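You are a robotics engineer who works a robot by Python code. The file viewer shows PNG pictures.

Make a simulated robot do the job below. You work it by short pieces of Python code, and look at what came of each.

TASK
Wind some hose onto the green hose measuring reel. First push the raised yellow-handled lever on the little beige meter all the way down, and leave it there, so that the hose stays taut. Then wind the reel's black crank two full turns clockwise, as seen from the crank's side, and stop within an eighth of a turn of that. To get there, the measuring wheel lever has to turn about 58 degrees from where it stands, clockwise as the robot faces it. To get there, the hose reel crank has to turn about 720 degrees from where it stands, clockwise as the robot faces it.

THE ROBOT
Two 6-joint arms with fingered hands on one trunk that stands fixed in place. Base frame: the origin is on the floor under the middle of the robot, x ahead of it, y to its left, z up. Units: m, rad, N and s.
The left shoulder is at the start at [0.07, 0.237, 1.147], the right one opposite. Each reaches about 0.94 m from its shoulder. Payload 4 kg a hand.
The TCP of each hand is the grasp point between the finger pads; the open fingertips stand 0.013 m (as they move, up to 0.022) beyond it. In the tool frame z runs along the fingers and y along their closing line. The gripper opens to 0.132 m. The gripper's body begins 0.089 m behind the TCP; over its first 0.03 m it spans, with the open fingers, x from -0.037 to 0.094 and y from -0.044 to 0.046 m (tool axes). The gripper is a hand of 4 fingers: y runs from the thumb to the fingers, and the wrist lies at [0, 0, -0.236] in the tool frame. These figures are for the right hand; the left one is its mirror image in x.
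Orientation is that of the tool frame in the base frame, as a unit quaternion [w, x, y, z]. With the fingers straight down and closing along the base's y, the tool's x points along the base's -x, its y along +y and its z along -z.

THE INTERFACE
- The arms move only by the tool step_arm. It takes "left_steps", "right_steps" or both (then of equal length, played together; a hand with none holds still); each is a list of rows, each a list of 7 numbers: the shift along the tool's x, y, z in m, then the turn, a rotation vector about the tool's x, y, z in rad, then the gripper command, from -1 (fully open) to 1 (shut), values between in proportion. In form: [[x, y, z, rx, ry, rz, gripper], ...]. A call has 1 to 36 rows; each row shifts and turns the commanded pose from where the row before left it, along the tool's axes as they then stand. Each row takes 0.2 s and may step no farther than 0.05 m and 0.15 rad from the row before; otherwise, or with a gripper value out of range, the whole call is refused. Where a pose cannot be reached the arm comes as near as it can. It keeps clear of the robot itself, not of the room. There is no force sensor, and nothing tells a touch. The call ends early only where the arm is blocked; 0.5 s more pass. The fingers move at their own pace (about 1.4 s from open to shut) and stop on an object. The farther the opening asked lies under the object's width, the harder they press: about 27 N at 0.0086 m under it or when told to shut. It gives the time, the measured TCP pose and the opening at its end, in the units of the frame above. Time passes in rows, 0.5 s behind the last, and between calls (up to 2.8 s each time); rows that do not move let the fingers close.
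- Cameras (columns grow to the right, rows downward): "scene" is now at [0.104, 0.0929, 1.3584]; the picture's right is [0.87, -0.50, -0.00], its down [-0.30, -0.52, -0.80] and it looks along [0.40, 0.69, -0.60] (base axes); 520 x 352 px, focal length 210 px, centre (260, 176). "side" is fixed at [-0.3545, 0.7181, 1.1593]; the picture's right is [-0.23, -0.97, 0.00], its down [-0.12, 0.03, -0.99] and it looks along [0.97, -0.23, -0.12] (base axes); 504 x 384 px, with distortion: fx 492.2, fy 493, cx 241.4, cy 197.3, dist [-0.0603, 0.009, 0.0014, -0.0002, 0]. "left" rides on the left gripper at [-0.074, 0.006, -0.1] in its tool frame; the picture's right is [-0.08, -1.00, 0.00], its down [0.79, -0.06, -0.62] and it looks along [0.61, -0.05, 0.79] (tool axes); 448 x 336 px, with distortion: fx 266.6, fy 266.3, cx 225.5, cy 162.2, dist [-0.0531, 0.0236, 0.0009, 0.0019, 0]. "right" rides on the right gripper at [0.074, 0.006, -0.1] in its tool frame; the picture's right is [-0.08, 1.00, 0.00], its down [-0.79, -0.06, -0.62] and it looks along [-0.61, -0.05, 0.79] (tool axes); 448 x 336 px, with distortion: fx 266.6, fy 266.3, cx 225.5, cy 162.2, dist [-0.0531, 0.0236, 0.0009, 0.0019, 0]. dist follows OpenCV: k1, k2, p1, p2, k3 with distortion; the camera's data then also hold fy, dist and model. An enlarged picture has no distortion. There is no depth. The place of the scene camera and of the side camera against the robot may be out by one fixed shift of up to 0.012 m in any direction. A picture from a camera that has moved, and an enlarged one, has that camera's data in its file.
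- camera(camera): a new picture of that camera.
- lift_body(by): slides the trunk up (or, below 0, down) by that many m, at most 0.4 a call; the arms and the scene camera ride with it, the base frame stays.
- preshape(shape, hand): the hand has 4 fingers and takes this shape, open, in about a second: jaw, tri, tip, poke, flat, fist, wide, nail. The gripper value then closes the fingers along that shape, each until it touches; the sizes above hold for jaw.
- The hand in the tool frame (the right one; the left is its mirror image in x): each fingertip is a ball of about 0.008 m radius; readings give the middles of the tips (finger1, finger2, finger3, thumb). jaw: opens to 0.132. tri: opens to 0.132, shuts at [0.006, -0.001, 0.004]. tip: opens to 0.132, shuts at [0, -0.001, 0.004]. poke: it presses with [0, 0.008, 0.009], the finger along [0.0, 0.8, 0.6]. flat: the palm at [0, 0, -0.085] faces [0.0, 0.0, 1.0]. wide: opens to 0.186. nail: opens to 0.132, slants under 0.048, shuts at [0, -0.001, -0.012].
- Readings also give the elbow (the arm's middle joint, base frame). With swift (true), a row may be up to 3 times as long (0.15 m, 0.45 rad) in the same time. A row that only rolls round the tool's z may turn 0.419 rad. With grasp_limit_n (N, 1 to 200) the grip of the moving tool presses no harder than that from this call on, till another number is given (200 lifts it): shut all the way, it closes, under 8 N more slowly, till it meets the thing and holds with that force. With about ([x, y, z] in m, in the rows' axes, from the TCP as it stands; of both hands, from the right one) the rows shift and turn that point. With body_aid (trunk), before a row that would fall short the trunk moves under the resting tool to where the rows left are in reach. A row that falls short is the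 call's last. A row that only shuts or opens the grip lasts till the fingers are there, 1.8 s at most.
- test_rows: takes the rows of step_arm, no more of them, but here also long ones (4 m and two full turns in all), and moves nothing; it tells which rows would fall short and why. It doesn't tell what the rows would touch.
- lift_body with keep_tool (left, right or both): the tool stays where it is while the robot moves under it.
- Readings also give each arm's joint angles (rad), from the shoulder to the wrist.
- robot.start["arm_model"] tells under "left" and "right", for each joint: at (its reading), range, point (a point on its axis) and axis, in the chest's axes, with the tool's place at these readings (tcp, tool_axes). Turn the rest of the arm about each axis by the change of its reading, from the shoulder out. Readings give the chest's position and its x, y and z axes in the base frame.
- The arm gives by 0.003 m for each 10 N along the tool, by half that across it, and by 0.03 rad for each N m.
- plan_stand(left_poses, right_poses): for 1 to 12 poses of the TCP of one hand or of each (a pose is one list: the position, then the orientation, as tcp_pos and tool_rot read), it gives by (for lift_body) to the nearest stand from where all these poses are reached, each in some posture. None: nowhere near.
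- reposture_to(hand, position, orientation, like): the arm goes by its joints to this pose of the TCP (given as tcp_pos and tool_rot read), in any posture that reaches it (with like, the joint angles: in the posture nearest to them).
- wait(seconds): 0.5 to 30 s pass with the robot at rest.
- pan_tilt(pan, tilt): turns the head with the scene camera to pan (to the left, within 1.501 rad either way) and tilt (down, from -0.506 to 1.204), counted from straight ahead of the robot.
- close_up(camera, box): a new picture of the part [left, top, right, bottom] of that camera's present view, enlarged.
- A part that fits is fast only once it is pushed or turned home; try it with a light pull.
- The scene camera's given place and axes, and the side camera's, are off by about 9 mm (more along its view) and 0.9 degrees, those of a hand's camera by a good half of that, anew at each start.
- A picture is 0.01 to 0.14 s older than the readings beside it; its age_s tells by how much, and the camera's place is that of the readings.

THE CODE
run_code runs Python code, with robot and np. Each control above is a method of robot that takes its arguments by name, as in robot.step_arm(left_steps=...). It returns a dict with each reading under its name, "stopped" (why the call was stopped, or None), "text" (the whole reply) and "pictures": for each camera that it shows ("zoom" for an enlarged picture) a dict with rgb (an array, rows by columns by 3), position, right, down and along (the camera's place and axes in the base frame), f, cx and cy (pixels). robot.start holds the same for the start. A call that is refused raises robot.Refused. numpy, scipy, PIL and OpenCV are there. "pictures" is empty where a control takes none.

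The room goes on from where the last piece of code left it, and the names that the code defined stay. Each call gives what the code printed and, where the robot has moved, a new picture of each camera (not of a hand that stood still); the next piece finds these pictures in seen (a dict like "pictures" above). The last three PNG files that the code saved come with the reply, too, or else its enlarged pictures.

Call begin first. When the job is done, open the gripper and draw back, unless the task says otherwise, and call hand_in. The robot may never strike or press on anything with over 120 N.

Request:
begin()

```text
The code runs in /workdir/runs/start0.
time: 0.0
left_tcp_pos: [0.3238, 0.4147, 1.1865]
left_tool_rot: [0.0, 0.001, 1.0, -0.001]
left_width: 0.1318
left_shape: jaw
left_fingertips: [[-0.0227, 0.0751, 0.0045], [-0.0003, 0.0737, 0.0053], [0.0232, 0.0737, 0.0045], [0.0001, -0.0763, 0.0037]]
left_joint angles: [0.45, 2.232, 0.0, 2.058, -0.798, 1.696, -1.19]
left_elbow: [0.0021, 0.5194, 1.3591]
right_tcp_pos: [0.6606, 0.0385, 1.1733]
right_tool_rot: [-0.001, 0.0, 1.0, 0.0]
right_width: 0.1315
right_shape: jaw
right_fingertips: [[0.0226, 0.0743, 0.0052], [-0.0003, 0.0737, 0.0061], [-0.0234, 0.0739, 0.0044], [0.0004, -0.0751, 0.0041]]
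right_joint angles: [1.953, -0.403, 0.0, 0.072, 0.161, -1.991, -1.127]
right_elbow: [0.3639, -0.0965, 1.2977]
trunk travel left (down, up): [-0.63, 0.31]
chest position: [0.0005, 0.0002, 1.1476]
chest axes: [[1.0, -0.0003, -0.0003], [0.0003, 1.0, -0.0002], [0.0003, 0.0002, 1.0]]
head pan, tilt: [1.047, 0.639]
at 0 s; pictures: scene, right, left, side
```

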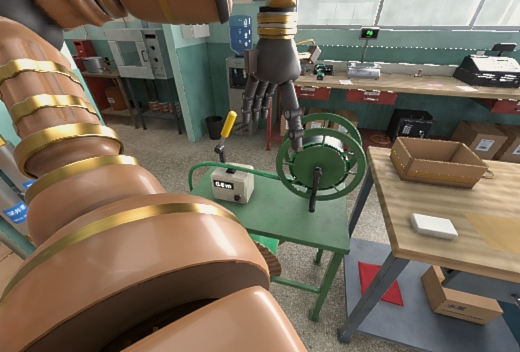

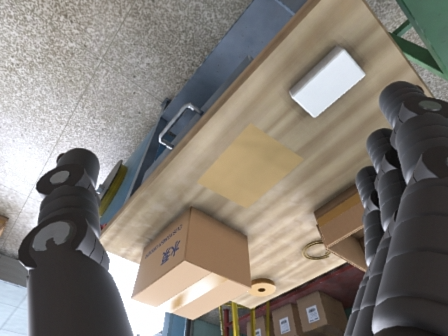

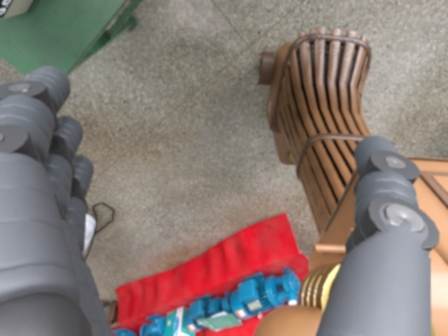

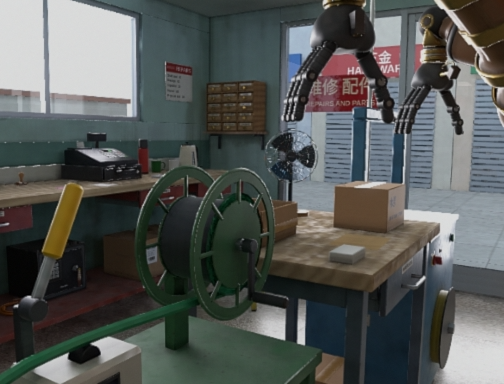

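```python
import json
print(robot.start.keys())
print(json.dumps(robot.start["arm_model"], default=lambda o: np.asarray(o).tolist()))
for k,v in robot.start["pictures"].items():
    print(k, {a:(b if a!='rgb' else b.shape) for a,b in v.items()})
from PIL import Image
r1=robot.close_up(camera="scene", box=[170,90,380,240])
Image.fromarray(r1["pictures"]["zoom"]["rgb"]).save("a.png")
r2=robot.close_up(camera="side", box=[0,150,320,384])
Image.fromarray(r2["pictures"]["zoom"]["rgb"]).save("b.png")
for r in (r1,r2):
    print({a:(b if a!='rgb' else b.shape) for a,b in r["pictures"]["zoom"].items()})
```

```text
dict_keys(['stopped', 'text', 'time', 'left_tcp_pos', 'left_tool_rot', 'left_width', 'left_shape', 'left_fingertips', 'left_joint angles', 'left_elbow', 'right_tcp_pos', 'right_tool_rot', 'right_width', 'right_shape', 'right_fingertips', 'right_joint angles', 'right_elbow', 'trunk travel left (down, up)', 'chest position', 'chest axes', 'head pan, tilt', 'pictures', 'arm_model'])
{"left": {"at": [0.45012, 2.23175, 0.0, 2.05774, -0.79779, 1.69576, -1.18997], "range": [[-1.15192, 2.96706], [-0.40143, 2.56563], [0.0, 0.0], [0.03491, 2.51327], [-2.86234, 2.86234], [-2.00713, 2.00713], [-3.00197, 3.00197]], "point": [[0.0697, 0.1636, 0.0003], [0.0697, 0.2365, 0.0003], [0.0409, 0.3214, 0.0597], [0.0021, 0.5194, 0.212], [0.1085, 0.5009, 0.2474], [0.3224, 0.4151, 0.2767], [0.3224, 0.415, 0.2217]], "axis": [[0.0, -1.0, -0.0002], [0.9003, -0.0001, 0.4353], [0.0, 0.0, 0.0], [0.3436, 0.6139, -0.7106], [-0.9207, 0.3694, -0.126], [0.3725, 0.928, -0.0008], [-0.001, 0.0013, 1.0]], "slides": [false, false, false, false, false, false, false], "tcp": [0.3226, 0.4148, 0.0404], "tool_axes": [[-1.0, 0.0009, -0.001], [0.0009, 1.0, -0.0013], [0.001, -0.0013, -1.0]]}, "right": {"at": [1.95285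, -0.40352, 0.0, 0.07121, 0.16127, -1.99107, -1.12713], "range": [[-1.15192, 2.96706], [-0.40143, 2.56563], [0.0, 0.0], [0.03491, 2.51327], [-2.86234, 2.86234], [-2.00713, 2.00713], [-3.00197, 3.00197]], "point": [[0.0697, -0.164, 0.0002], [0.0697, -0.2369, 0.0002], [0.1614, -0.1947, 0.0371], [0.3638, -0.0962, 0.1523], [0.4675, -0.0525, 0.1687], [0.659, 0.0385, 0.2635], [0.659, 0.0385, 0.2085]], "axis": [[0.0, -1.0, -0.0002], [0.3731, 0.0001, -0.9278], [0.0, 0.0, 0.0], [0.3643, -0.9197, 0.1464], [0.8246, 0.3916, 0.4083], [0.4291, -0.9033, -0.0001], [0.0003, 0.0003, -1.0]], "slides": [false, false, false, false, false, false, false], "tcp": [0.6591, 0.0385, 0.0272], "tool_axes": [[-1.0, 0.0003, -0.0003], [0.0003, 1.0, 0.0003], [0.0003, 0.0003, -1.0]]}}
scene {'position': array([0.104 , 0.0929, 1.3584]), 'right': array([ 8.657e-01, -5.006e-01, -2.000e-04]), 'down': array([-0.2987, -0.5163, -0.8026]), 'along': array([ 0.4017,  0.6949, -0.5965]), 'f': 209.6, 'cx': 260.0, 'cy': 176.0, 'age_s': 0.048, 'rgb': (352, 520, 3)}
right {'position': array([0.5877, 0.0449, 1.2738]), 'right': array([ 0.0772,  0.9971, -0.0016]), 'down': array([ 0.7854, -0.0598,  0.6161]), 'along': array([ 0.6141, -0.0488, -0.7876]), 'f': 266.6, 'cx': 225.5, 'cy': 162.2, 'fy': 266.3, 'dist': array([-0.0531,  0.0236,  0.0009,  0.0019,  0.    ]), 'model': 'radial', 'age_s': 0.032, 'rgb': (336, 448, 3)}
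left {'position': array([0.3955, 0.4202, 1.2871]), 'right': array([ 0.0759, -0.9971,  0.0015]), 'down': array([-0.7861, -0.0588,  0.6153]), 'along': array([-0.6134, -0.0479, -0.7882]), 'f': 266.6, 'cx': 225.5, 'cy': 162.2, 'fy': 266.3, 'dist': array([-0.0531,  0.0236,  0.0009,  0.0019,  0.    ]), 'model': 'radial', 'age_s': 0.052, 'rgb': (336, 448, 3)}
side {'position': array([-0.3545,  0.7181,  1.1593]), 'right': array([-0.2273, -0.9738,  0.    ]), 'down': array([-0.1213,  0.0283, -0.9922]), 'along': array([ 0.9662, -0.2255, -0.1246]), 'f': 492.2, 'cx': 241.4, 'cy': 197.3, 'fy': 493.0, 'dist': array([-0.0603,  0.009 ,  0.0014, -0.0002,  0.    ]), 'model': 'radial', 'age_s': 0.046, 'rgb': (384, 504, 3)}
{'position': array([0.104 , 0.0929, 1.3584]), 'right': array([ 8.657e-01, -5.006e-01, -2.000e-04]), 'down': array([-0.2987, -0.5163, -0.8026]), 'along': array([ 0.4017,  0.6949, -0.5965]), 'f': 491.8, 'cx': 224.8, 'cy': 201.8, 'age_s': 0.048, 'rgb': (352, 520, 3)}
{'position': array([-0.3545,  0.7181,  1.1593]), 'right': array([-0.2273, -0.9738,  0.    ]), 'down': array([-0.1213,  0.0283, -0.9922]), 'along': array([ 0.9662, -0.2255, -0.1246]), 'f': 761.0, 'cx': 381.2, 'cy': 81.4, 'age_s': 0.046, 'rgb': (383, 504, 3)}
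at 0 s; pictures: a.png, b.png
```

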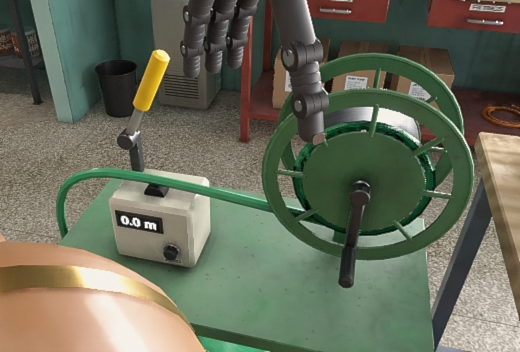

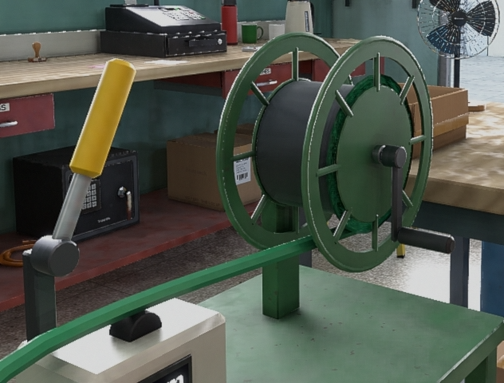

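```python
import cv2
from scipy.spatial.transform import Rotation as R
Z={}
def zoom(cam,box,name):
    r=robot.close_up(camera=cam,box=box)
    p=r["pictures"]["zoom"]; Z[name]=p
    im=Image.fromarray(p["rgb"]); im=im.resize((im.width*2,im.height*2),Image.LANCZOS); im.save(name+".png")
    return p
def ray(p,u,v):
    if 'dist' in p and p.get('dist') is not None:
        K=np.array([[p['f'],0,p['cx']],[0,p.get('fy',p['f']),p['cy']],[0,0,1]])
        x,y=cv2.undistortPoints(np.array([[[u,v]]],float),K,np.array(p['dist']))[0,0]
    else:
        x=(u-p['cx'])/p['f']; y=(v-p['cy'])/p.get('fy',p['f'])
    d=np.array(p['along'])+x*np.array(p['right'])+y*np.array(p['down'])
    return np.array(p['position']),d/np.linalg.norm(d)
def proj(p,X):
    X=np.atleast_2d(X)-np.array(p['position'])
    c=np.stack([X@p['right'],X@p['down'],X@p['along']],1)
    K=np.array([[p['f'],0,p['cx']],[0,p.get('fy',p['f']),p['cy']],[0,0,1]])
    d=np.array(p['dist']) if p.get('dist') is not None else np.zeros(5)
    return cv2.projectPoints(c,np.zeros(3),np.zeros(3),K,d)[0][:,0]
def tri(rays):
    A=np.zeros((3,3));b=np.zeros(3)
    for o,d in rays:
        M=np.eye(3)-np.outer(d,d);A+=M;b+=M@o
    X=np.linalg.solve(A,b)
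    return X,[float(np.linalg.norm(np.cross(X-o,d))) for o,d in rays]
zoom("scene",[190,100,280,210],"s1")
zoom("scene",[265,105,375,220],"s2")
zoom("side",[0,170,150,384],"d1")
```

```text
at 0 s; pictures: s1.png, s2.png, d1.png
```

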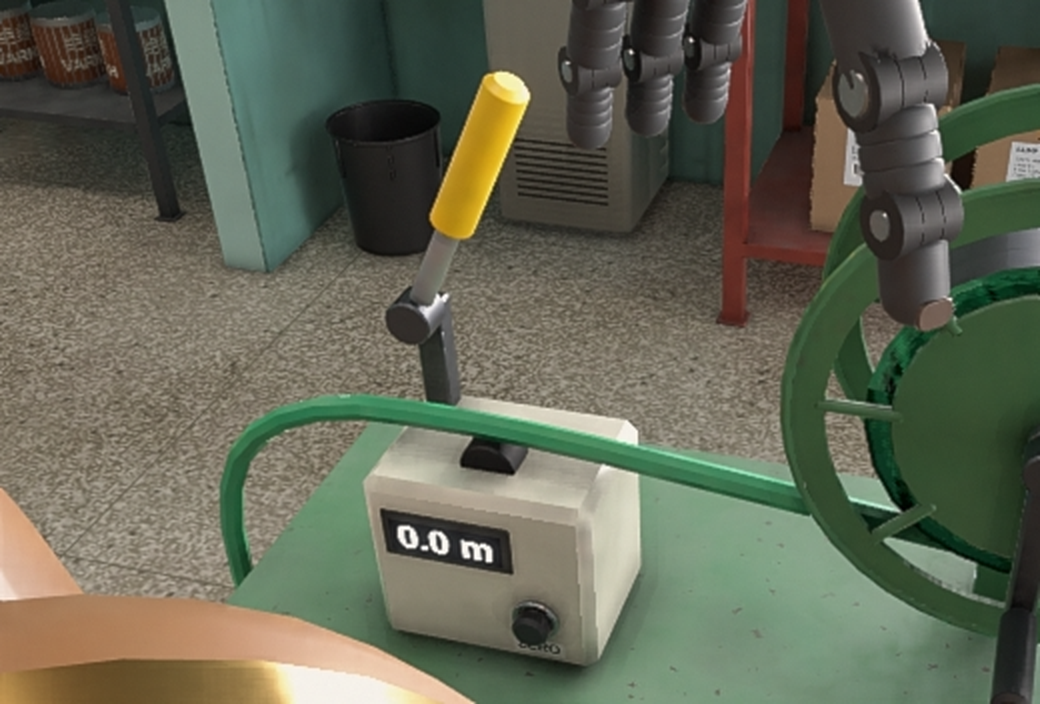

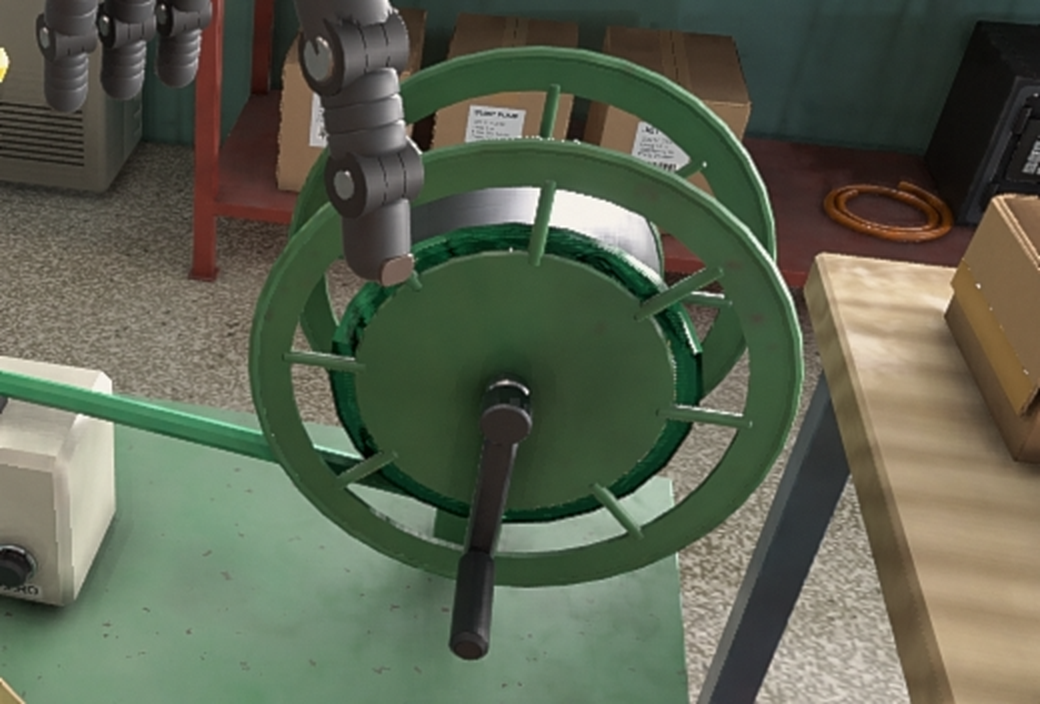

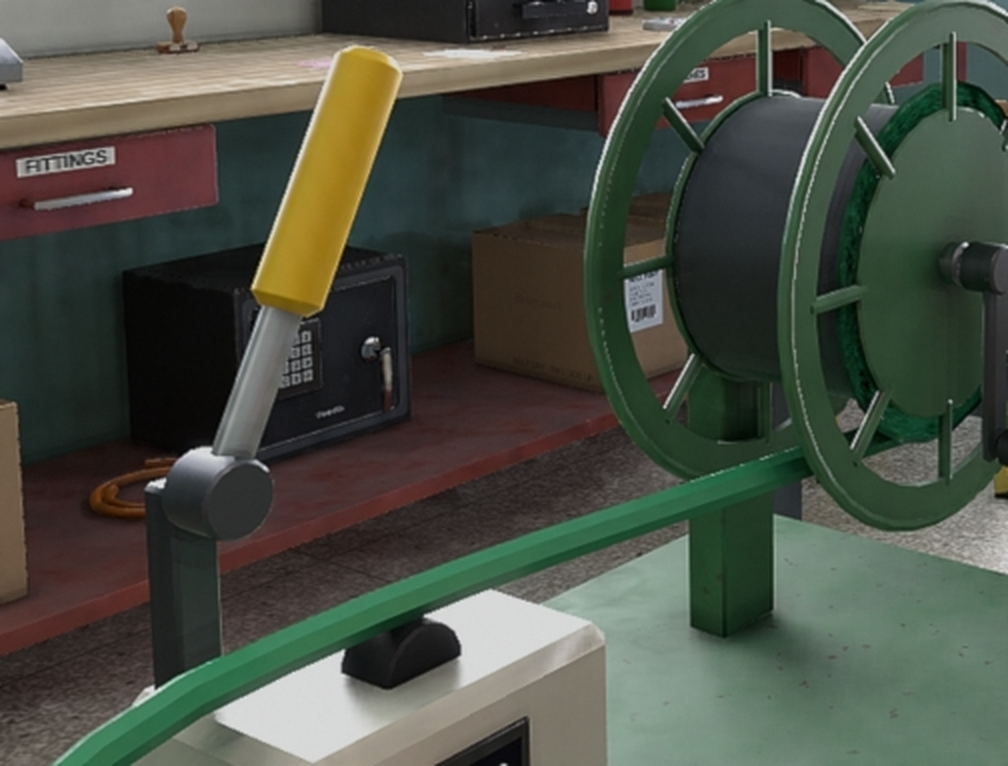

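```python
zoom("side",[125,155,315,345],"d2")
for k,p in Z.items(): print(k,p['rgb'].shape,p['f'],p['cx'],p['cy'])
```

```text
s1 (352, 520, 3) 670.7 340.0 243.2
s2 (352, 520, 3) 641.5 76.3 217.3
d1 (383, 504, 3) 864.1 479.7 48.8
d2 (383, 504, 3) 986.5 295.2 85.0
at 0 s; pictures: d2.png
```

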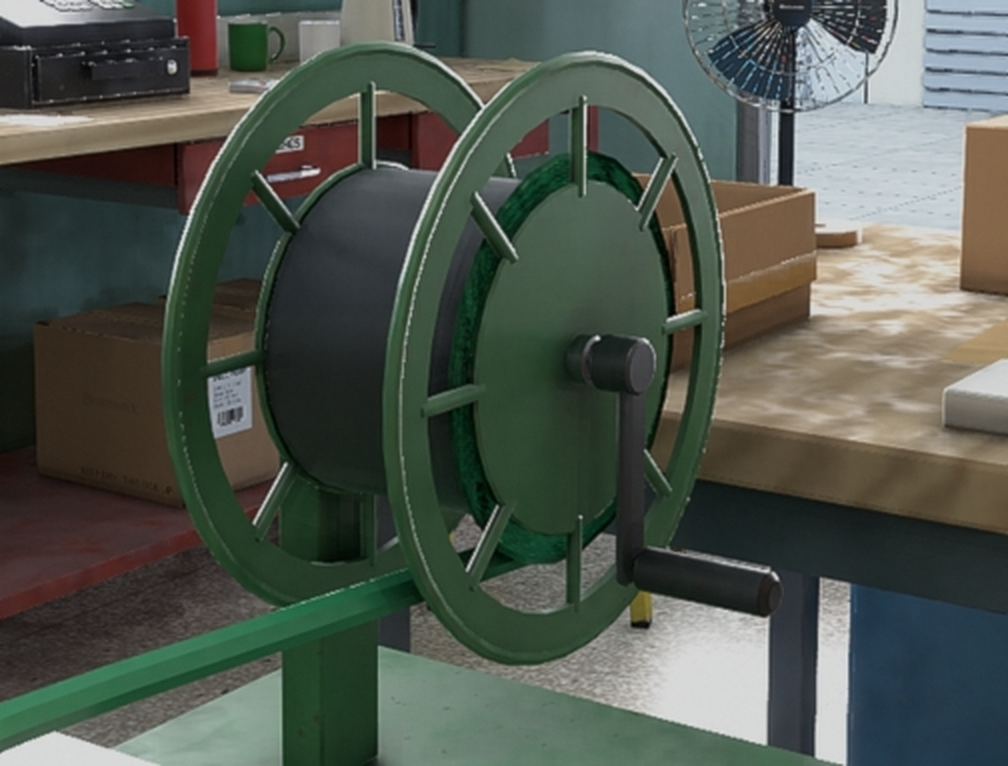

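```python
def zr(n,u,v): return ray(Z[n],u/2-0.25,v/2-0.25)
pts={
'lever_tip':[('s1',507,88),('d1',368,55)],
'lever_ybase':[('s1',452,225),('d1',288,303)],
'lever_hubface':[('s1',408,322),('d1',240,499)],
'crank_hubface':[('s2',506,424),('d2',641,365)],
'crank_end':[('s2',469,645),('d2',770,593)],
'crank_hbase':[('s2',479,556),('d2',640,566)],
'spoke_top':[('s2',550,184),('d2',582,98)],
'spoke_left':[('s2',285,356),('d2',424,410)],
'spoke_right':[('s2',750,422),('d2',702,316)],
'spoke_ur':[('s2',720,272),('d2',672,158)],
'spoke_ll':[('s2',341,484),('d2',473,585)],
'spoke_lr':[('s2',640,535),('d2',668,494)],
'bspoke_top':[('s2',555,88),('d2',368,85)],
'wheel':[('s1',495,455),('d1',405,648)],
'meter_tr':[('s1',585,510),('d1',597,630)],
}
P={}
for k,v in pts.items():
    X,e=tri([zr(*a) for a in v]);P[k]=X;print(k,X.round(4),np.round(e,4))
```

```text
lever_tip [0.3945 0.7942 1.0859] [0.0021 0.0021]
lever_ybase [0.3642 0.8263 0.9921] [0.0002 0.0002]
lever_hubface [0.3328 0.8426 0.9238] [0.0006 0.0006]
crank_hubface [0.55   0.4827 0.948 ] [0.0009 0.0009]
crank_end [0.4997 0.4332 0.8476] [0.0016 0.0016]
crank_hbase [0.5512 0.4836 0.8487] [0.0026 0.0026]
spoke_top [0.5731 0.506  1.0752] [0. 0.]
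spoke_left [0.4847 0.5978 0.9483] [0.0009 0.0009]
spoke_right [0.6668 0.4181 0.9468] [0.0015 0.0015]
spoke_ur [0.6378 0.4429 1.037 ] [0.0003 0.0003]
spoke_ll [0.5156 0.5719 0.8571] [0.0017 0.0017]
spoke_lr [0.64   0.4447 0.8564] [0.0021 0.0021]
bspoke_top [0.6662 0.5985 1.0756] [0.0002 0.0002]
wheel [0.3624 0.7867 0.8432] [0.0006 0.0006]
meter_tr [0.3901 0.7099 0.8337] [0.0024 0.0024]
at 0 s; pictures: none, as the robot has not moved
```

```python
from scipy.optimize import least_squares
AM=robot.start["arm_model"]
def fk(q,side='left',chest=np.array([0.0005,0.0002,1.1476]),full=False):
    m=AM[side];Rm=np.eye(3);t=np.zeros(3);pts=[]
    for i in range(7):
        p=np.array(m['point'][i]);ax=np.array(m['axis'][i])
        pts.append(Rm@p+t+chest)
        if np.linalg.norm(ax)<0.5: continue
        Ri=R.from_rotvec(ax/np.linalg.norm(ax)*(q[i]-m['at'][i])).as_matrix()
        t=Rm@(p-Ri@p)+t;Rm=Rm@Ri
    pos=Rm@np.array(m['tcp'])+t+chest
    Rt=Rm@np.array(m['tool_axes']).T
    return (pos,Rt,pts) if full else (pos,Rt)
idx=[0,1,3,4,5,6]
def ik(pos,Rt,q0,side='left',dz=0):
    rg=np.array(AM[side]['range'])[idx]
    ch=np.array([0.0005,0.0002,1.1476+dz])
    def f(x):
        q=np.zeros(7);q[idx]=x;p,Rr=fk(q,side,ch)
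        return np.r_[p-pos,0.3*R.from_matrix(Rr@Rt.T).as_rotvec()]
    s=least_squares(f,np.clip(np.array(q0)[idx],rg[:,0]+1e-4,rg[:,1]-1e-4),bounds=(rg[:,0],rg[:,1]))
    q=np.zeros(7);q[idx]=s.x
    return q,np.linalg.norm(s.fun)
def q2R(q): return R.from_quat([q[1],q[2],q[3],q[0]]).as_matrix()
def R2q(M):
    x,y,z,w=R.from_matrix(M).as_quat();return [float(w),float(x),float(y),float(z)]
yaw=np.radians(45)
A=np.array([np.cos(yaw),np.sin(yaw),0]);RR=np.array([np.sin(yaw),-np.cos(yaw),0]);UP=np.array([0,0,1.])
def W(r,a,z): return r*RR+a*A+z*UP
def L(X): return np.array([X@RR,X@A,X[2]])
def ori(pitch=0,roll=0,yw=0):
    M=np.stack([-UP,-RR,A],1)
    M=R.from_rotvec(-RR*np.radians(pitch)).as_matrix()@M
    M=R.from_rotvec(UP*np.radians(yw)).as_matrix()@M
    return M@R.from_rotvec([0,0,np.radians(roll)]).as_matrix()
print(ori(30).round(2))
for k,v in P.items(): print(k,L(v).round(4))
q0=np.array(robot.start['left_joint angles'])
np.set_printoptions(precision=3,suppress=True,linewidth=160)
for dz in (0,0.1,-0.1):
  print('dz',dz)
  q=np.array([0.3,0.6,0,1.8,0,0,0])
  for th in range(0,361,45):
    t=np.radians(th)
    pos=W(0.0476-0.1*np.sin(t),0.70,0.948-0.1*np.cos(t))
    q,e=ik(pos,ori(0),q,dz=dz)
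    print(th,q,round(e,4),fk(q,chest=np.array([0,0,1.1476+dz]),full=True)[2][3])
```

```text
[[-0.35 -0.71  0.61]
 [-0.35  0.71  0.61]
 [-0.87  0.   -0.5 ]]
lever_tip [-0.2826  0.8405  1.0859]
lever_ybase [-0.3267  0.8418  0.9921]
lever_hubface [-0.3605  0.8311  0.9238]
crank_hubface [0.0476 0.7302 0.948 ]
crank_end [0.047  0.6597 0.8476]
crank_hbase [0.0478 0.7318 0.8487]
spoke_top [0.0474 0.7631 1.0752]
spoke_left [-0.0799  0.7655  0.9483]
spoke_right [0.1758 0.7671 0.9468]
spoke_ur [0.1378 0.7642 1.037 ]
spoke_ll [-0.0398  0.769   0.8571]
spoke_lr [0.1381 0.767  0.8564]
bspoke_top [0.0479 0.8943 1.0756]
wheel [-0.3     0.8126  0.8432]
meter_tr [-0.2262  0.7778  0.8337]
dz 0
0 [-0.226  0.248  0.     2.032  1.993  0.917 -0.281] 0.0 [0.023 0.325 0.802]
45 [-0.406  0.611  0.     2.184  2.183  1.127 -0.123] 0.0 [-0.017  0.442  0.866]
90 [-0.569  1.202  0.     2.362  2.485  1.523  0.163] 0.0 [0.026 0.571 1.022]
135 [-0.358  1.245  0.     2.457  2.662  1.61  -0.01 ] 0.0 [0.059 0.576 1.03 ]
180 [ 0.052  0.465  0.     2.397  2.458  1.348 -0.788] 0.0 [0.118 0.397 0.83 ]
225 [ 0.136  0.044  0.     2.228  2.216  1.074 -0.945] 0.0 [0.149 0.252 0.797]
270 [ 0.07  -0.058  0.     2.062  2.017  0.904 -0.741] 0.0 [0.126 0.216 0.793]
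315 [-0.059  0.03   0.     1.983  1.928  0.857 -0.475] 0.0 [0.08  0.247 0.788]
360 [-0.226  0.248  0.     2.032  1.993  0.917 -0.281] 0.0 [0.023 0.325 0.802]
dz 0.1
0 [-0.225  0.175  0.     1.745  1.692  0.817  0.073] 0.0 [0.022 0.299 0.897]
45 [-0.388  0.404  0.     1.912  1.889  0.919  0.091] 0.0 [-0.026  0.377  0.931]
90 [-0.499  0.682  0.     2.131  2.138  1.128  0.047] 0.0 [-0.036  0.462  0.989]
135 [-0.396  0.737  0.     2.279  2.301  1.248 -0.161] 0.0 [-0.004  0.477  0.991]
180 [-0.14   0.351  0.     2.252  2.245  1.105 -0.564] 0.0 [0.054 0.36  0.91 ]
225 [-0.021  0.034  0.     2.071  2.027  0.907 -0.624] 0.0 [0.094 0.249 0.889]
270 [-0.02  -0.045  0.     1.854  1.785  0.807 -0.368] 0.0 [0.094 0.22  0.889]
315 [-0.091  0.022  0.     1.721  1.652  0.791 -0.084] 0.0 [0.068 0.245 0.888]
360 [-0.225  0.175  0.     1.745  1.692  0.817  0.073] 0.0 [0.022 0.299 0.897]
dz -0.1
0 [-0.14   0.351  0.     2.252  2.245  1.105 -0.564] 0.0 [0.054 0.36  0.71 ]
45 [-0.369  0.98   0.     2.393  2.485  1.448 -0.137] 0.0 [0.027 0.534 0.85 ]
90 [-0.424  1.572  0.     2.487  2.842  1.79   0.258] 0.0242 [0.098 0.595 1.035]
135 [-0.011  1.224  0.     2.513  2.862  1.72  -0.278] 0.0173 [0.1   0.574 0.926]
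180 [ 0.352  0.522  0.     2.448  2.627  1.58  -1.009] 0.0 [0.206 0.415 0.767]
225 [ 0.379  0.05   0.     2.302  2.331  1.276 -1.21 ] 0.0 [0.231 0.254 0.727]
270 [ 0.244 -0.071  0.     2.192  2.177  1.062 -1.056] 0.0 [0.186 0.211 0.709]
315 [ 0.06   0.04   0.     2.172  2.146  0.998 -0.819] 0.0 [0.122 0.251 0.692]
360 [-0.14   0.351  0.     2.252  2.245  1.105 -0.564] 0.0 [0.054 0.36  0.71 ]
at 0 s; pictures: none, as the robot has not moved
```

```python
for dz in (0,0.1,0.15):
  print('dz',dz)
  q=np.array([0.6,0.8,0,1.5,1.5,0.5,0])
  for ph in (64,45,25,5):
    t=np.radians(ph)
    pos=W(-0.3605+0.14*np.cos(t),0.84,0.924+0.14*np.sin(t))
    q,e=ik(pos,ori(20,90-ph),q,dz=dz)
    print(ph,q,round(e,4),fk(q,chest=np.array([0,0,1.1476+dz]),full=True)[2][3])
for pos,o in [(W(-0.2,0.6,1.2),ori(0)),(W(-0.25,0.68,1.2),ori(10)),(W(-0.1,0.6,1.25),ori(10)),(W(-0.3,0.68,1.1),ori(0))]:
    q,e=ik(pos,o,[0.2,0.8,0,2,2,1,0],dz=0.1);print(pos,q,e)
```

```text
dz 0
64 [-0.428  1.497  0.     1.611  2.862  1.12  -0.041] 0.2032 [0.087 0.594 1.111]
45 [-0.455  1.482  0.     1.727  2.862  1.19  -0.385] 0.1739 [0.084 0.593 1.106]
25 [-0.53   1.495  0.     1.775  2.862  1.185 -0.675] 0.1414 [0.083 0.594 1.109]
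5 [-0.631  1.524  0.     1.775  2.862  1.143 -0.928] 0.1109 [0.085 0.595 1.116]
dz 0.1
64 [-0.718  1.569  0.     1.592  2.862  1.058  0.236] 0.1531 [0.093 0.595 1.227]
45 [-0.723  1.562  0.     1.682  2.862  1.093 -0.116] 0.1222 [0.091 0.595 1.225]
25 [-0.765  1.571  0.     1.724  2.862  1.079 -0.438] 0.0869 [0.092 0.595 1.226]
5 [-0.848  1.571  0.     1.715  2.792  1.031 -0.687] 0.0529 [0.09  0.595 1.225]
dz 0.15
64 [-0.894  1.571  0.     1.55   2.69   1.02   0.487] 0.1228 [0.089 0.595 1.274]
45 [-0.856  1.571  0.     1.648  2.763  1.042  0.052] 0.0925 [0.09  0.595 1.274]
25 [-0.879  1.571  0.     1.686  2.759  1.02  -0.289] 0.0561 [0.09  0.595 1.274]
5 [-0.935  1.571  0.     1.683  2.716  0.973 -0.575] 0.0199 [0.088 0.595 1.273]
[0.283 0.566 1.2  ] [-0.762  1.357  0.     2.513  2.267  2.007  0.234] 0.15955299769400677
[0.304 0.658 1.2  ] [-0.256  1.376  0.     2.504  2.862  2.007 -0.016] 0.1973051880410707
[0.354 0.495 1.25 ] [ 0.402  0.871  0.     2.513  2.862  2.007 -0.834] 0.12433649097632676
[0.269 0.693 1.1  ] [-1.152  1.498  0.     2.111  2.346  1.989  0.876] 0.16516851492529042
at 0 s; pictures: none, as the robot has not moved
```

```python
rng=np.random.default_rng(0)
def allik(pos,Rt,side='left',dz=0,n=25):
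    rg=np.array(AM[side]['range']);out=[]
    for i in range(n):
        q,e=ik(pos,Rt,rg[:,0]+rng.random(7)*(rg[:,1]-rg[:,0]),side,dz)
        if e<1e-3 and not any(np.abs(q-o).max()<0.05 for o in out): out.append(q)
    return out
import time;t0=time.time()
for dz in (0,0.15):
  for pitch in (0,30,60):
    for ph in (64,5):
        t=np.radians(ph)
        pos=W(-0.3605+0.14*np.cos(t),0.84,0.924+0.14*np.sin(t))
        s=allik(pos,ori(pitch,90-ph),dz=dz,n=12)
        print(dz,pitch,ph,[x.round(2).tolist() for x in s])
print(time.time()-t0)
```

```text
0 0 64 []
0 0 5 []
0 30 64 []
0 30 5 []
0 60 64 []
0 60 5 []
0.15 0 64 []
0.15 0 5 [[-0.62, 1.09, 0.0, 1.57, 2.14, 0.96, -0.7], [-0.62, 1.09, 0.0, 1.57, -1.0, -0.96, 2.45]]
0.15 30 64 []
0.15 30 5 []
0.15 60 64 []
0.15 60 5 []
11.405623435974121
at 0 s; pictures: none, as the robot has not moved
```

```python
for dz in (0.22,0.28):
 for pitch,yw in ((0,0),(15,0),(15,15),(30,15),(30,30)):
  print('dz',dz,pitch,yw)
  q=np.array([-0.4,0.9,0,1.5,2,0.9,0])
  for ph in (68,35,2):
    t=np.radians(ph)
    pos=W(-0.3605+0.14*np.cos(t),0.84,0.924+0.14*np.sin(t))
    o=R.from_rotvec(A*np.radians(0)).as_matrix()@ori(pitch,90-ph,yw)
    q,e=ik(pos,o,q,dz=dz)
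    print('  ',ph,q,round(e,4),fk(q,chest=np.array([0,0,1.1476+dz]),full=True)[2][3])
print(robot.plan_stand(left_poses=[list(W(-0.3,0.84,1.05))+R2q(ori(10,26)),list(W(-0.22,0.84,0.935))+R2q(ori(10,85))])['text'])
```

```text
dz 0.22 0 0
   68 [-1.152  1.562  0.     1.513  2.377  1.28   0.924] 0.0216 [0.08  0.595 1.338]
   35 [-1.152  1.63   0.     1.638  2.475  1.28   0.262] 0.0261 [0.102 0.594 1.348]
   2 [-1.152  1.612  0.     1.665  2.469  1.183 -0.335] 0.0876 [0.096 0.595 1.345]
dz 0.22 15 0
   68 [-1.089  1.571  0.     1.502  2.486  1.058  0.84 ] 0.0656 [0.084 0.595 1.34 ]
   35 [-1.02   1.571  0.     1.637  2.585  1.037  0.098] 0.0148 [0.086 0.595 1.341]
   2 [-0.532  1.01   0.     1.495  2.344  0.712 -0.959] 0.0 [-0.     0.54   1.188]
dz 0.22 15 15
   68 [-0.924  1.56   0.     1.629  2.862  1.195  0.527] 0.0464 [0.085 0.595 1.341]
   35 [-0.684  1.32   0.     1.704  2.793  1.127 -0.364] 0.0 [0.038 0.584 1.279]
   2 [-0.358  0.872  0.     1.505  2.504  0.943 -1.227] 0.0 [0.018 0.511 1.141]
dz 0.22 30 15
   68 [-0.846  1.482  0.     1.56   2.862  0.965  0.44 ] 0.0926 [0.067 0.593 1.323]
   35 [-0.672  1.307  0.     1.667  2.862  0.995 -0.4  ] 0.0549 [0.036 0.582 1.275]
   2 [-0.394  0.991  0.     1.563  2.862  0.936 -1.364] 0.0198 [0.023 0.536 1.175]
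dz 0.22 30 30
   68 [-0.343  1.091  0.     1.576  2.862  1.294 -0.122] 0.0937 [0.044 0.554 1.202]
   35 [-0.213  0.946  0.     1.599  2.862  1.318 -0.865] 0.0516 [0.056 0.527 1.156]
   2 [-0.166  0.839  0.     1.498  2.862  1.202 -1.487] 0.0135 [0.061 0.503 1.127]
dz 0.28 0 0
   68 [-0.797  1.192  0.     1.425  2.064  0.979  0.73 ] 0.0 [-0.003  0.57   1.313]
   35 [-0.476  0.893  0.     1.339  1.843  0.807 -0.042] 0.0 [-0.005  0.516  1.214]
   2 [-0.229  0.666  0.     1.033  1.44   0.722 -0.441] 0.0 [0.036 0.458 1.146]
dz 0.28 15 0
   68 [-1.149  1.571  0.     1.5    2.463  1.01   0.895] 0.0209 [0.083 0.595 1.4  ]
   35 [-1.152  1.648  0.     1.615  2.586  1.017  0.24 ] 0.0284 [0.108 0.594 1.411]
   2 [-1.152  1.636  0.     1.636  2.588  0.928 -0.354] 0.0926 [0.104 0.594 1.409]
dz 0.28 15 15
   68 [-1.022  1.571  0.     1.609  2.828  1.125  0.636] 0.0054 [0.086 0.595 1.401]
   35 [-1.152  1.72   0.     1.677  2.862  1.144  0.205] 0.0471 [0.131 0.591 1.421]
   2 [-1.152  1.706  0.     1.69   2.862  1.044 -0.379] 0.1084 [0.126 0.592 1.419]
dz 0.28 30 15
   68 [-0.927  1.497  0.     1.541  2.862  0.881  0.521] 0.0518 [0.067 0.594 1.387]
   35 [-0.521  1.112  0.     1.581  2.862  0.914 -0.62 ] 0.0276 [0.018 0.558 1.275]
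   2 [-0.291  0.861  0.     1.413  2.838  0.827 -1.468] 0.0 [0.033 0.508 1.195]
dz 0.28 30 30
   68 [-0.397  1.061  0.     1.523  2.862  1.17  -0.063] 0.0647 [0.031 0.549 1.255]
   35 [-0.223  0.894  0.     1.509  2.862  1.196 -0.848] 0.0269 [0.051 0.516 1.202]
   2 [-0.118  0.746  0.     1.346  2.799  1.073 -1.486] 0.0 [0.07  0.48  1.163]
by: 0.3
at 0 s; pictures: scene, side
```

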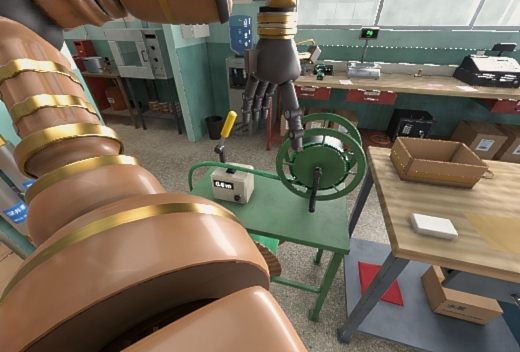

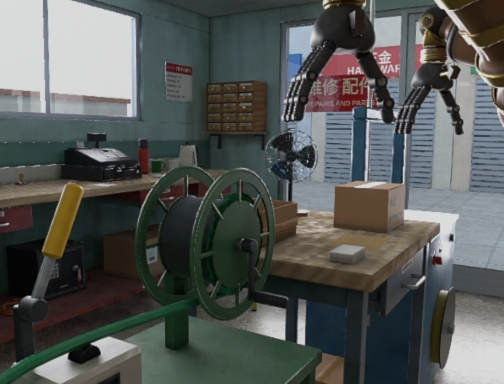

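```python
S=robot.lift_body(by=0.3);print(S['text'])
for pos,o in [(W(-0.15,0.52,1.13),ori(0)),(W(-0.2,0.58,1.1),ori(0)),(W(-0.1,0.56,1.13),ori(0)),(W(-0.3,0.7,1.08),ori(0))]:
    print(pos,[x.round(2).tolist() for x in allik(pos,o,dz=0.3,n=10)])
```

```text
time: 4.0
left_tcp_pos: [0.3242, 0.4142, 1.4855]
left_tool_rot: [0.0, 0.001, 1.0, -0.001]
left_width: 0.1318
left_shape: jaw
left_fingertips: [[-0.0227, 0.0751, 0.0045], [-0.0003, 0.0737, 0.0053], [0.0232, 0.0737, 0.0045], [0.0001, -0.0763, 0.0037]]
left_joint angles: [0.45, 2.231, 0.0, 2.058, -0.798, 1.696, -1.19]
left_elbow: [0.0031, 0.5193, 1.6598]
right_tcp_pos: [0.6605, 0.039, 1.473]
right_tool_rot: [-0.001, 0.0, 1.0, 0.0]
right_width: 0.1315
right_shape: jaw
right_fingertips: [[0.0226, 0.0743, 0.0052], [-0.0003, 0.0737, 0.0061], [-0.0234, 0.0739, 0.0044], [0.0004, -0.0751, 0.0041]]
right_joint angles: [1.951, -0.405, 0.0, 0.075, 0.161, -1.993, -1.126]
right_elbow: [0.3648, -0.0959, 1.5958]
trunk travel left (down, up): [-0.93, 0.01]
chest position: [0.0002, -0.0008, 1.4457]
chest axes: [[1.0, -0.0003, -0.0005], [0.0003, 1.0, 0.0], [0.0005, 0.0, 1.0]]
head pan, tilt: [1.047, 0.639]
[0.262 0.474 1.13 ] [[-1.11, 0.53, 0.0, 2.35, -1.48, -1.2, -2.75]]
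[0.269 0.552 1.1  ] [[-1.14, 0.9, 0.0, 2.18, 1.88, 1.42, 0.65], [-1.14, 0.9, 0.0, 2.18, -1.27, -1.42, -2.49]]
[0.325 0.467 1.13 ] [[-0.88, 0.44, 0.0, 2.32, -1.38, -1.09, -2.95], [-0.88, 0.44, 0.0, 2.32, 1.76, 1.09, 0.19]]
[0.283 0.707 1.08 ] []
at 4 s; pictures: scene, right, left, side
```

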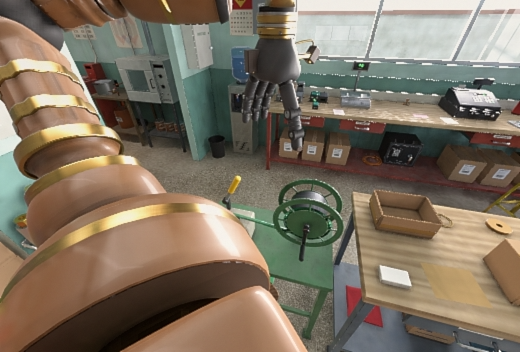

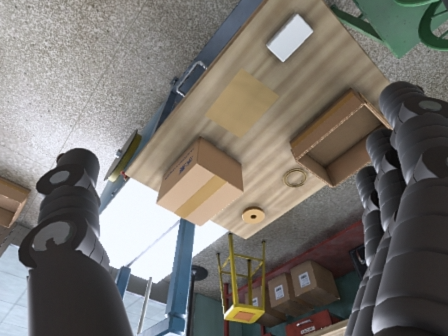

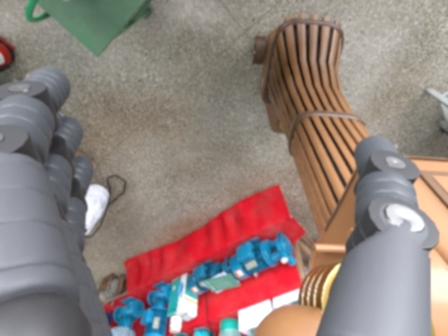

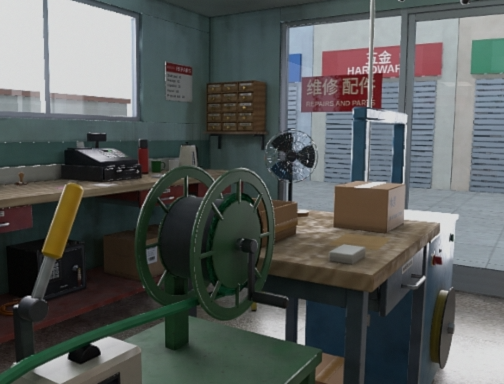

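```python
qa=np.array(S['left_joint angles']);qb=np.array([-0.88,0.44,0,2.32,1.76,1.09,0.19])
for s in np.linspace(0,1,11):
    p,Rt,pts=fk(qa+(qb-qa)*s,chest=np.array(S['chest position']),full=True)
    print(round(s,1),p,L(p),pts[3])
```

```text
0.0 [0.323 0.414 1.486] [-0.064  0.521  1.486] [0.002 0.519 1.658]
0.1 [0.317 0.336 1.437] [-0.014  0.461  1.437] [0.048 0.553 1.613]
0.2 [0.3   0.271 1.429] [0.021 0.404 1.429] [0.081 0.578 1.557]
0.3 [0.291 0.232 1.45 ] [0.042 0.37  1.45 ] [0.099 0.591 1.492]
0.4 [0.301 0.227 1.48 ] [0.052 0.373 1.48 ] [0.099 0.594 1.423]
0.5 [0.329 0.255 1.498] [0.053 0.413 1.498] [0.083 0.584 1.358]
0.6 [0.366 0.306 1.485] [0.043 0.475 1.485] [0.05  0.564 1.3  ]
0.7 [0.397 0.367 1.433] [0.021 0.54  1.433] [0.005 0.533 1.254]
0.8 [0.405 0.422 1.346] [-0.012  0.585  1.346] [-0.049  0.492  1.224]
0.9 [0.382 0.458 1.237] [-0.054  0.594  1.237] [-0.105  0.444  1.211]
1.0 [0.326 0.466 1.127] [-0.099  0.56   1.127] [-0.16   0.388  1.215]
at 4 s; pictures: none, as the robot has not moved
```

```python
S=robot.reposture_to(hand="left",position=[float(x) for x in W(-0.1,0.56,1.13)],orientation=R2q(ori(0)),like=[-0.88,0.44,0,2.32,1.76,1.09,0.19]);print(S['text'])
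```

```text
time: 9.5
left_tcp_pos: [0.327, 0.4672, 1.1296]
left_tool_rot: [0.653, -0.27, 0.653, 0.273]
left_width: 0.1319
left_shape: jaw
left_fingertips: [[-0.0227, 0.0751, 0.0045], [-0.0003, 0.0737, 0.0053], [0.0232, 0.0737, 0.0045], [0.0001, -0.0763, 0.0037]]
left_joint angles: [-0.883, 0.44, 0.0, 2.327, 1.758, 1.096, 0.187]
left_elbow: [-0.1617, 0.3858, 1.219]
right_tcp_pos: [0.6602, 0.0399, 1.4741]
right_tool_rot: [-0.001, 0.0, 1.0, 0.0]
right_width: 0.1315
right_shape: jaw
right_fingertips: [[0.0226, 0.0743, 0.0052], [-0.0003, 0.0737, 0.0061], [-0.0234, 0.0739, 0.0044], [0.0004, -0.0751, 0.0041]]
right_joint angles: [1.951, -0.403, 0.0, 0.073, 0.161, -1.993, -1.126]
right_elbow: [0.3649, -0.0941, 1.5983]
trunk travel left (down, up): [-0.93, 0.01]
chest position: [0.0006, -0.0001, 1.4467]
chest axes: [[1.0, 0.0001, -0.0003], [-0.0001, 1.0, 0.0], [0.0003, 0.0, 1.0]]
head pan, tilt: [1.047, 0.639]
at 10 s; pictures: scene, left, side
```

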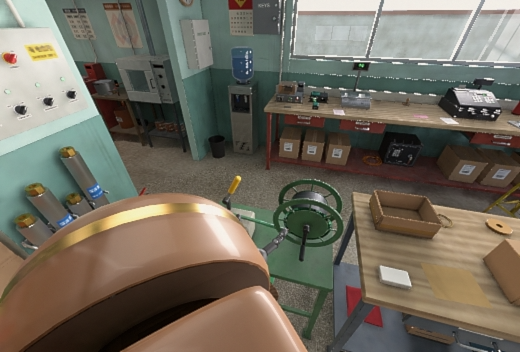

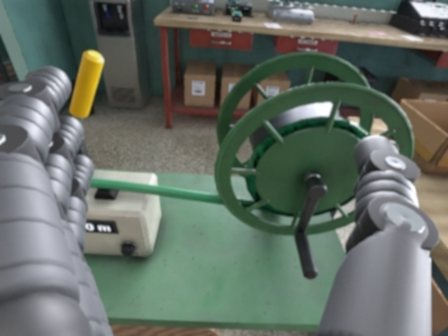

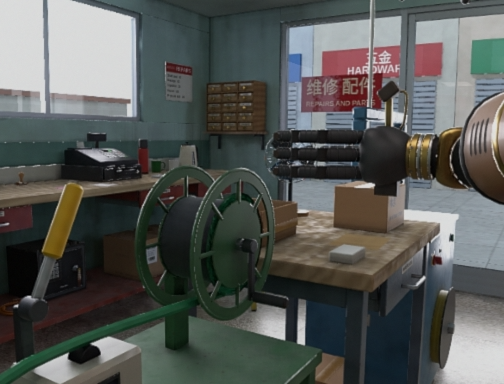

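```python
zoom("left",[210,70,420,290],"h1")
zoom("left",[40,35,200,155],"h1l")
CMD={'p':W(-0.1,0.56,1.13),'R':ori(0),'g':-1.0}
def mkrows(poses,g=None,start=None):
    p,Rm=(CMD['p'],CMD['R']) if start is None else start
    rows=[]
    for i,(pp,RRm) in enumerate(poses):
        gg=CMD['g'] if g is None else (g[i] if hasattr(g,'__len__') else g)
        rows.append([float(x) for x in np.r_[Rm.T@(pp-p),R.from_matrix(Rm.T@RRm).as_rotvec(),gg]])
        p,Rm=pp,RRm
    return rows
def line(p1,R1,step=0.02,ast=0.08,start=None):
    p0,R0=(CMD['p'],CMD['R']) if start is None else start
    rv=R.from_matrix(R0.T@R1).as_rotvec()
    n=max(1,int(np.ceil(max(np.linalg.norm(p1-p0)/step,np.linalg.norm(rv)/ast))))
    return [(p0+(p1-p0)*s,R0@R.from_rotvec(rv*s).as_matrix()) for s in np.arange(1,n+1)/n]
def rep(S):
    p=np.array(S['left_tcp_pos']);Rm=q2R(S['left_tool_rot'])
    e=p-CMD['p']
    print('t',S['time'],'stop',S['stopped'],'tcp(r,a,z)',L(p).round(4).tolist(),'err mm',(L(e)*1000).round(1),'rot err deg',np.degrees(R.from_matrix(CMD['R'].T@Rm).as_rotvec()).round(2),'w',S['left_width'],'q',S['left_joint angles'],'chest z',S['chest position'][2])
def play(poses,g=None,**kw):
    global S
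    rows=mkrows(poses,g)
    S=robot.step_arm(left_steps=rows,**kw)
    CMD['p'],CMD['R']=poses[-1];CMD['g']=rows[-1][6]
    rep(S)
    if S['stopped']: print(S['text'])
    return S
def test(poses,g=None):
    print(robot.test_rows(left_steps=mkrows(poses,g))['text'])
ps=line(W(-0.22,0.66,1.07),ori(0,20))
test(ps)
q=np.array(S['left_joint angles'])
for p,o in ps:
    q,e=ik(p,o,q,dz=0.3);print(q,round(e,4))
```

```text
every row is in reach
left fingertips at the last pose, as now bent (base frame): [[0.271, 0.669, 1.117], [0.265, 0.675, 1.095], [0.26, 0.68, 1.074], [0.364, 0.575, 1.044]]
[-0.901  0.54   0.     2.294  1.799  1.156  0.222] 0.0
[-0.919  0.63   0.     2.26   1.835  1.208  0.251] 0.0
[-0.937  0.711  0.     2.224  1.869  1.251  0.281] 0.0
[-0.954  0.783  0.     2.185  1.899  1.285  0.31 ] 0.0
[-0.971  0.846  0.     2.144  1.927  1.31   0.338] 0.0
[-0.985  0.9    0.     2.101  1.95   1.326  0.364] 0.0
[-0.997  0.944  0.     2.055  1.97   1.334  0.387] 0.0
[-1.006  0.98   0.     2.008  1.984  1.333  0.407] 0.0
[-1.01   1.006  0.     1.958  1.994  1.325  0.424] 0.0
at 10 s; pictures: scene, side, h1.png, h1l.png
```

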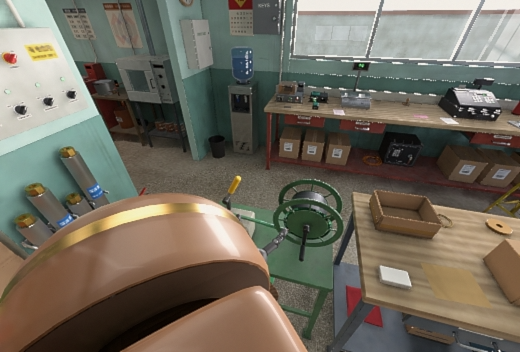

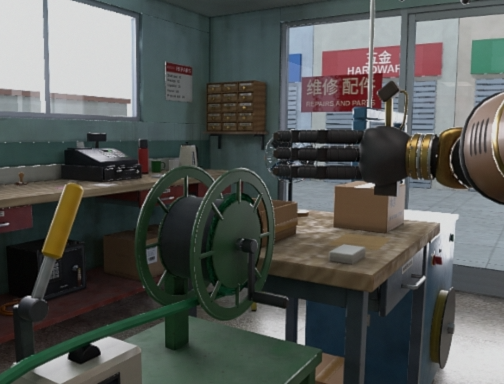

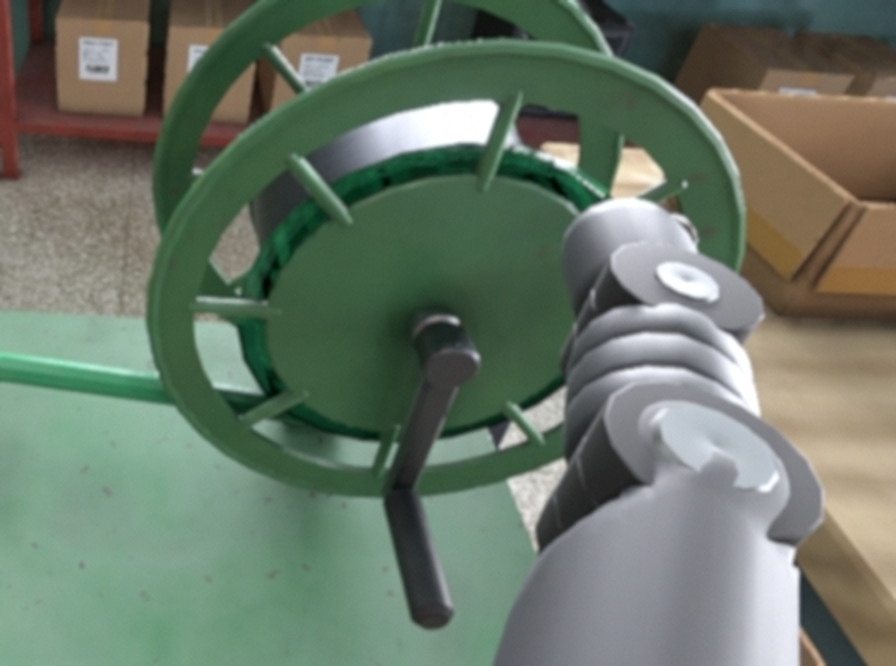

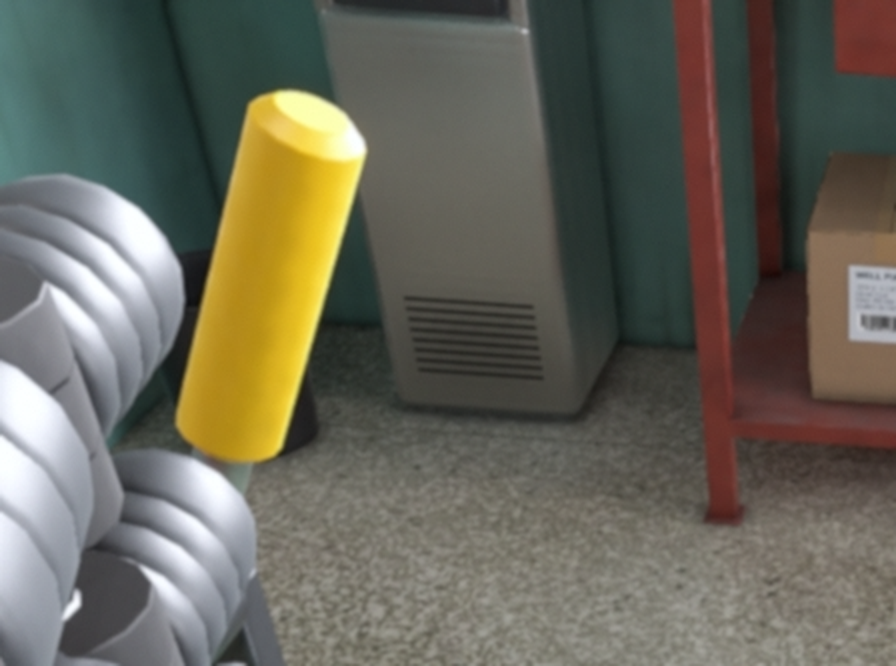

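```python
play(ps)
zoom("left",[60,30,300,240],"h2")
```

```text
t 11.8 stop None tcp(r,a,z) [-0.2191, 0.661, 1.0692] err mm [ 0.9  1.  -0.8] rot err deg [-0.1  -0.18 -0.17] w 0.1319 q [-1.005, 1.002, 0.0, 1.957, 1.99, 1.325, 0.422] chest z 1.4467
at 12 s; pictures: scene, left, side, h2.png
```

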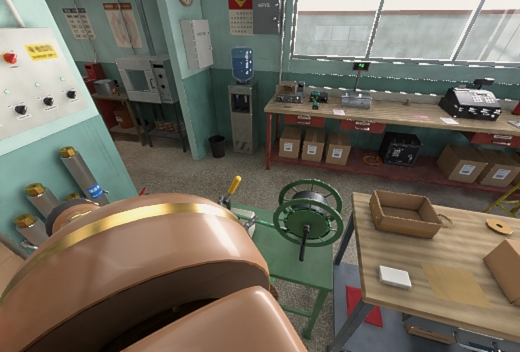

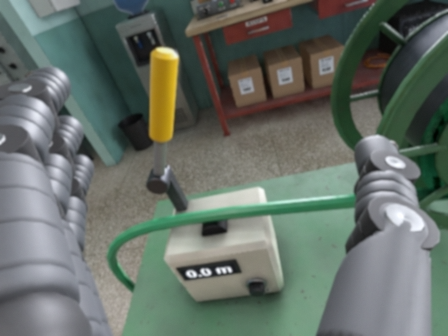

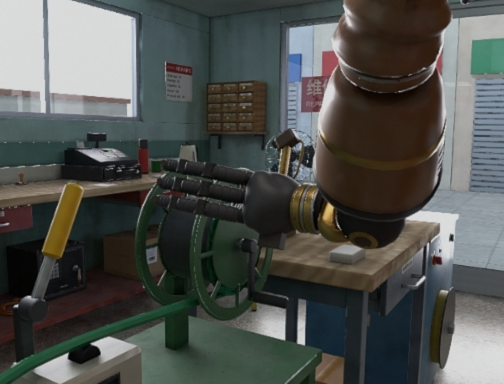

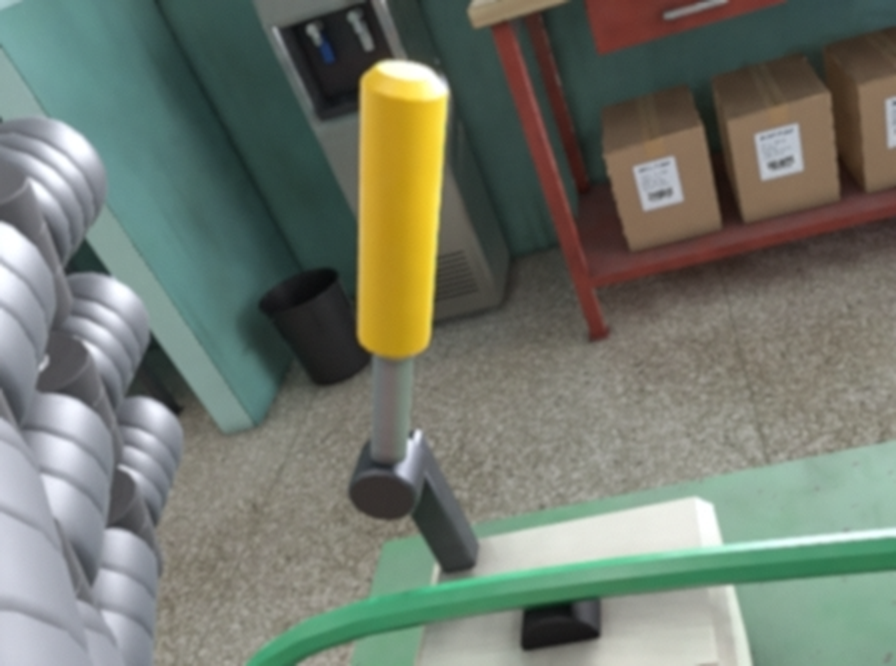

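```python
def T(name,obs):
    X,e=tri([zr(*a) for a in obs]);print(name,L(X).round(4).tolist(),np.round(e,4).tolist());return X
T('tip hh',[('h1l',311,110),('h2',405,70)])
T('tip all',[('h1l',311,110),('h2',405,70),('s1',507,88),('d1',368,55)])
T('tip h2+d',[('h2',405,70),('d1',368,55)])
T('hub all',[('h2',384,494),('s1',408,322),('d1',240,499)])
T('hub h2+d',[('h2',384,494),('d1',240,499)])
T('chub all',[('h1',453,366),('s2',506,424),('d2',641,365)])
T('chub h+d',[('h1',453,366),('d2',641,365)])
T('cend all',[('h1',432,614),('s2',469,645),('d2',770,593)])
T('cend h+d',[('h1',432,614),('d2',770,593)])
def onA(o,d,a): return o+d*(a-o@A)/(d@A)
for a in (0.835,0.84,0.845):
    t=L(onA(*zr('h2',405,70),a));h=L(onA(*zr('h2',384,494),a-0.012));print(a,t,h,np.degrees(np.arctan2(t[2]-h[2],t[0]-h[0])),np.hypot(t[2]-h[2],t[0]-h[0]))
print('yellow dia',np.linalg.norm(onA(*zr('h2',360,200),0.84)-onA(*zr('h2',440,200),0.84)))
# fingertips check in side cam
Rm=q2R(S['left_tool_rot']);ft=np.array(S['left_fingertips'])@Rm.T+np.array(S['left_tcp_pos'])
p=zoom("side",[140,140,260,220],"dchk")
im=np.array(Image.open("dchk.png"))
for u,v in proj(p,ft): cv2.circle(im,(int(u*2+.5),int(v*2+.5)),5,(255,0,0),1)
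Image.fromarray(im).save("dchk.png")
```

```text
tip hh [-0.2817, 0.8411, 1.0845] [0.0013, 0.0013]
tip all [-0.282, 0.841, 1.0851] [0.0005, 0.002, 0.0016, 0.0028]
tip h2+d [-0.2815, 0.8425, 1.0854] [0.0023, 0.0023]
hub all [-0.3603, 0.83, 0.9229] [0.0027, 0.002, 0.0008]
hub h2+d [-0.3603, 0.8295, 0.922] [0.0018, 0.0018]
chub all [0.0463, 0.7304, 0.948] [0.0019, 0.0015, 0.0014]
chub h+d [0.0438, 0.7284, 0.9489] [0.0011, 0.0011]
cend all [0.0456, 0.6602, 0.8475] [0.0023, 0.0018, 0.0022]
cend h+d [0.0435, 0.6587, 0.8484] [0.0019, 0.0019]
0.835 [-0.279  0.835  1.085] [-0.357  0.823  0.925] 64.15612930585539 0.17725045625699662
0.84 [-0.281  0.84   1.084] [-0.36   0.828  0.921] 64.14383833403672 0.18065978388159842
0.845 [-0.282  0.845  1.083] [-0.362  0.833  0.917] 64.13200266943821 0.1840691195118225
yellow dia 0.028837167081340712
at 12 s; pictures: dchk.png
```

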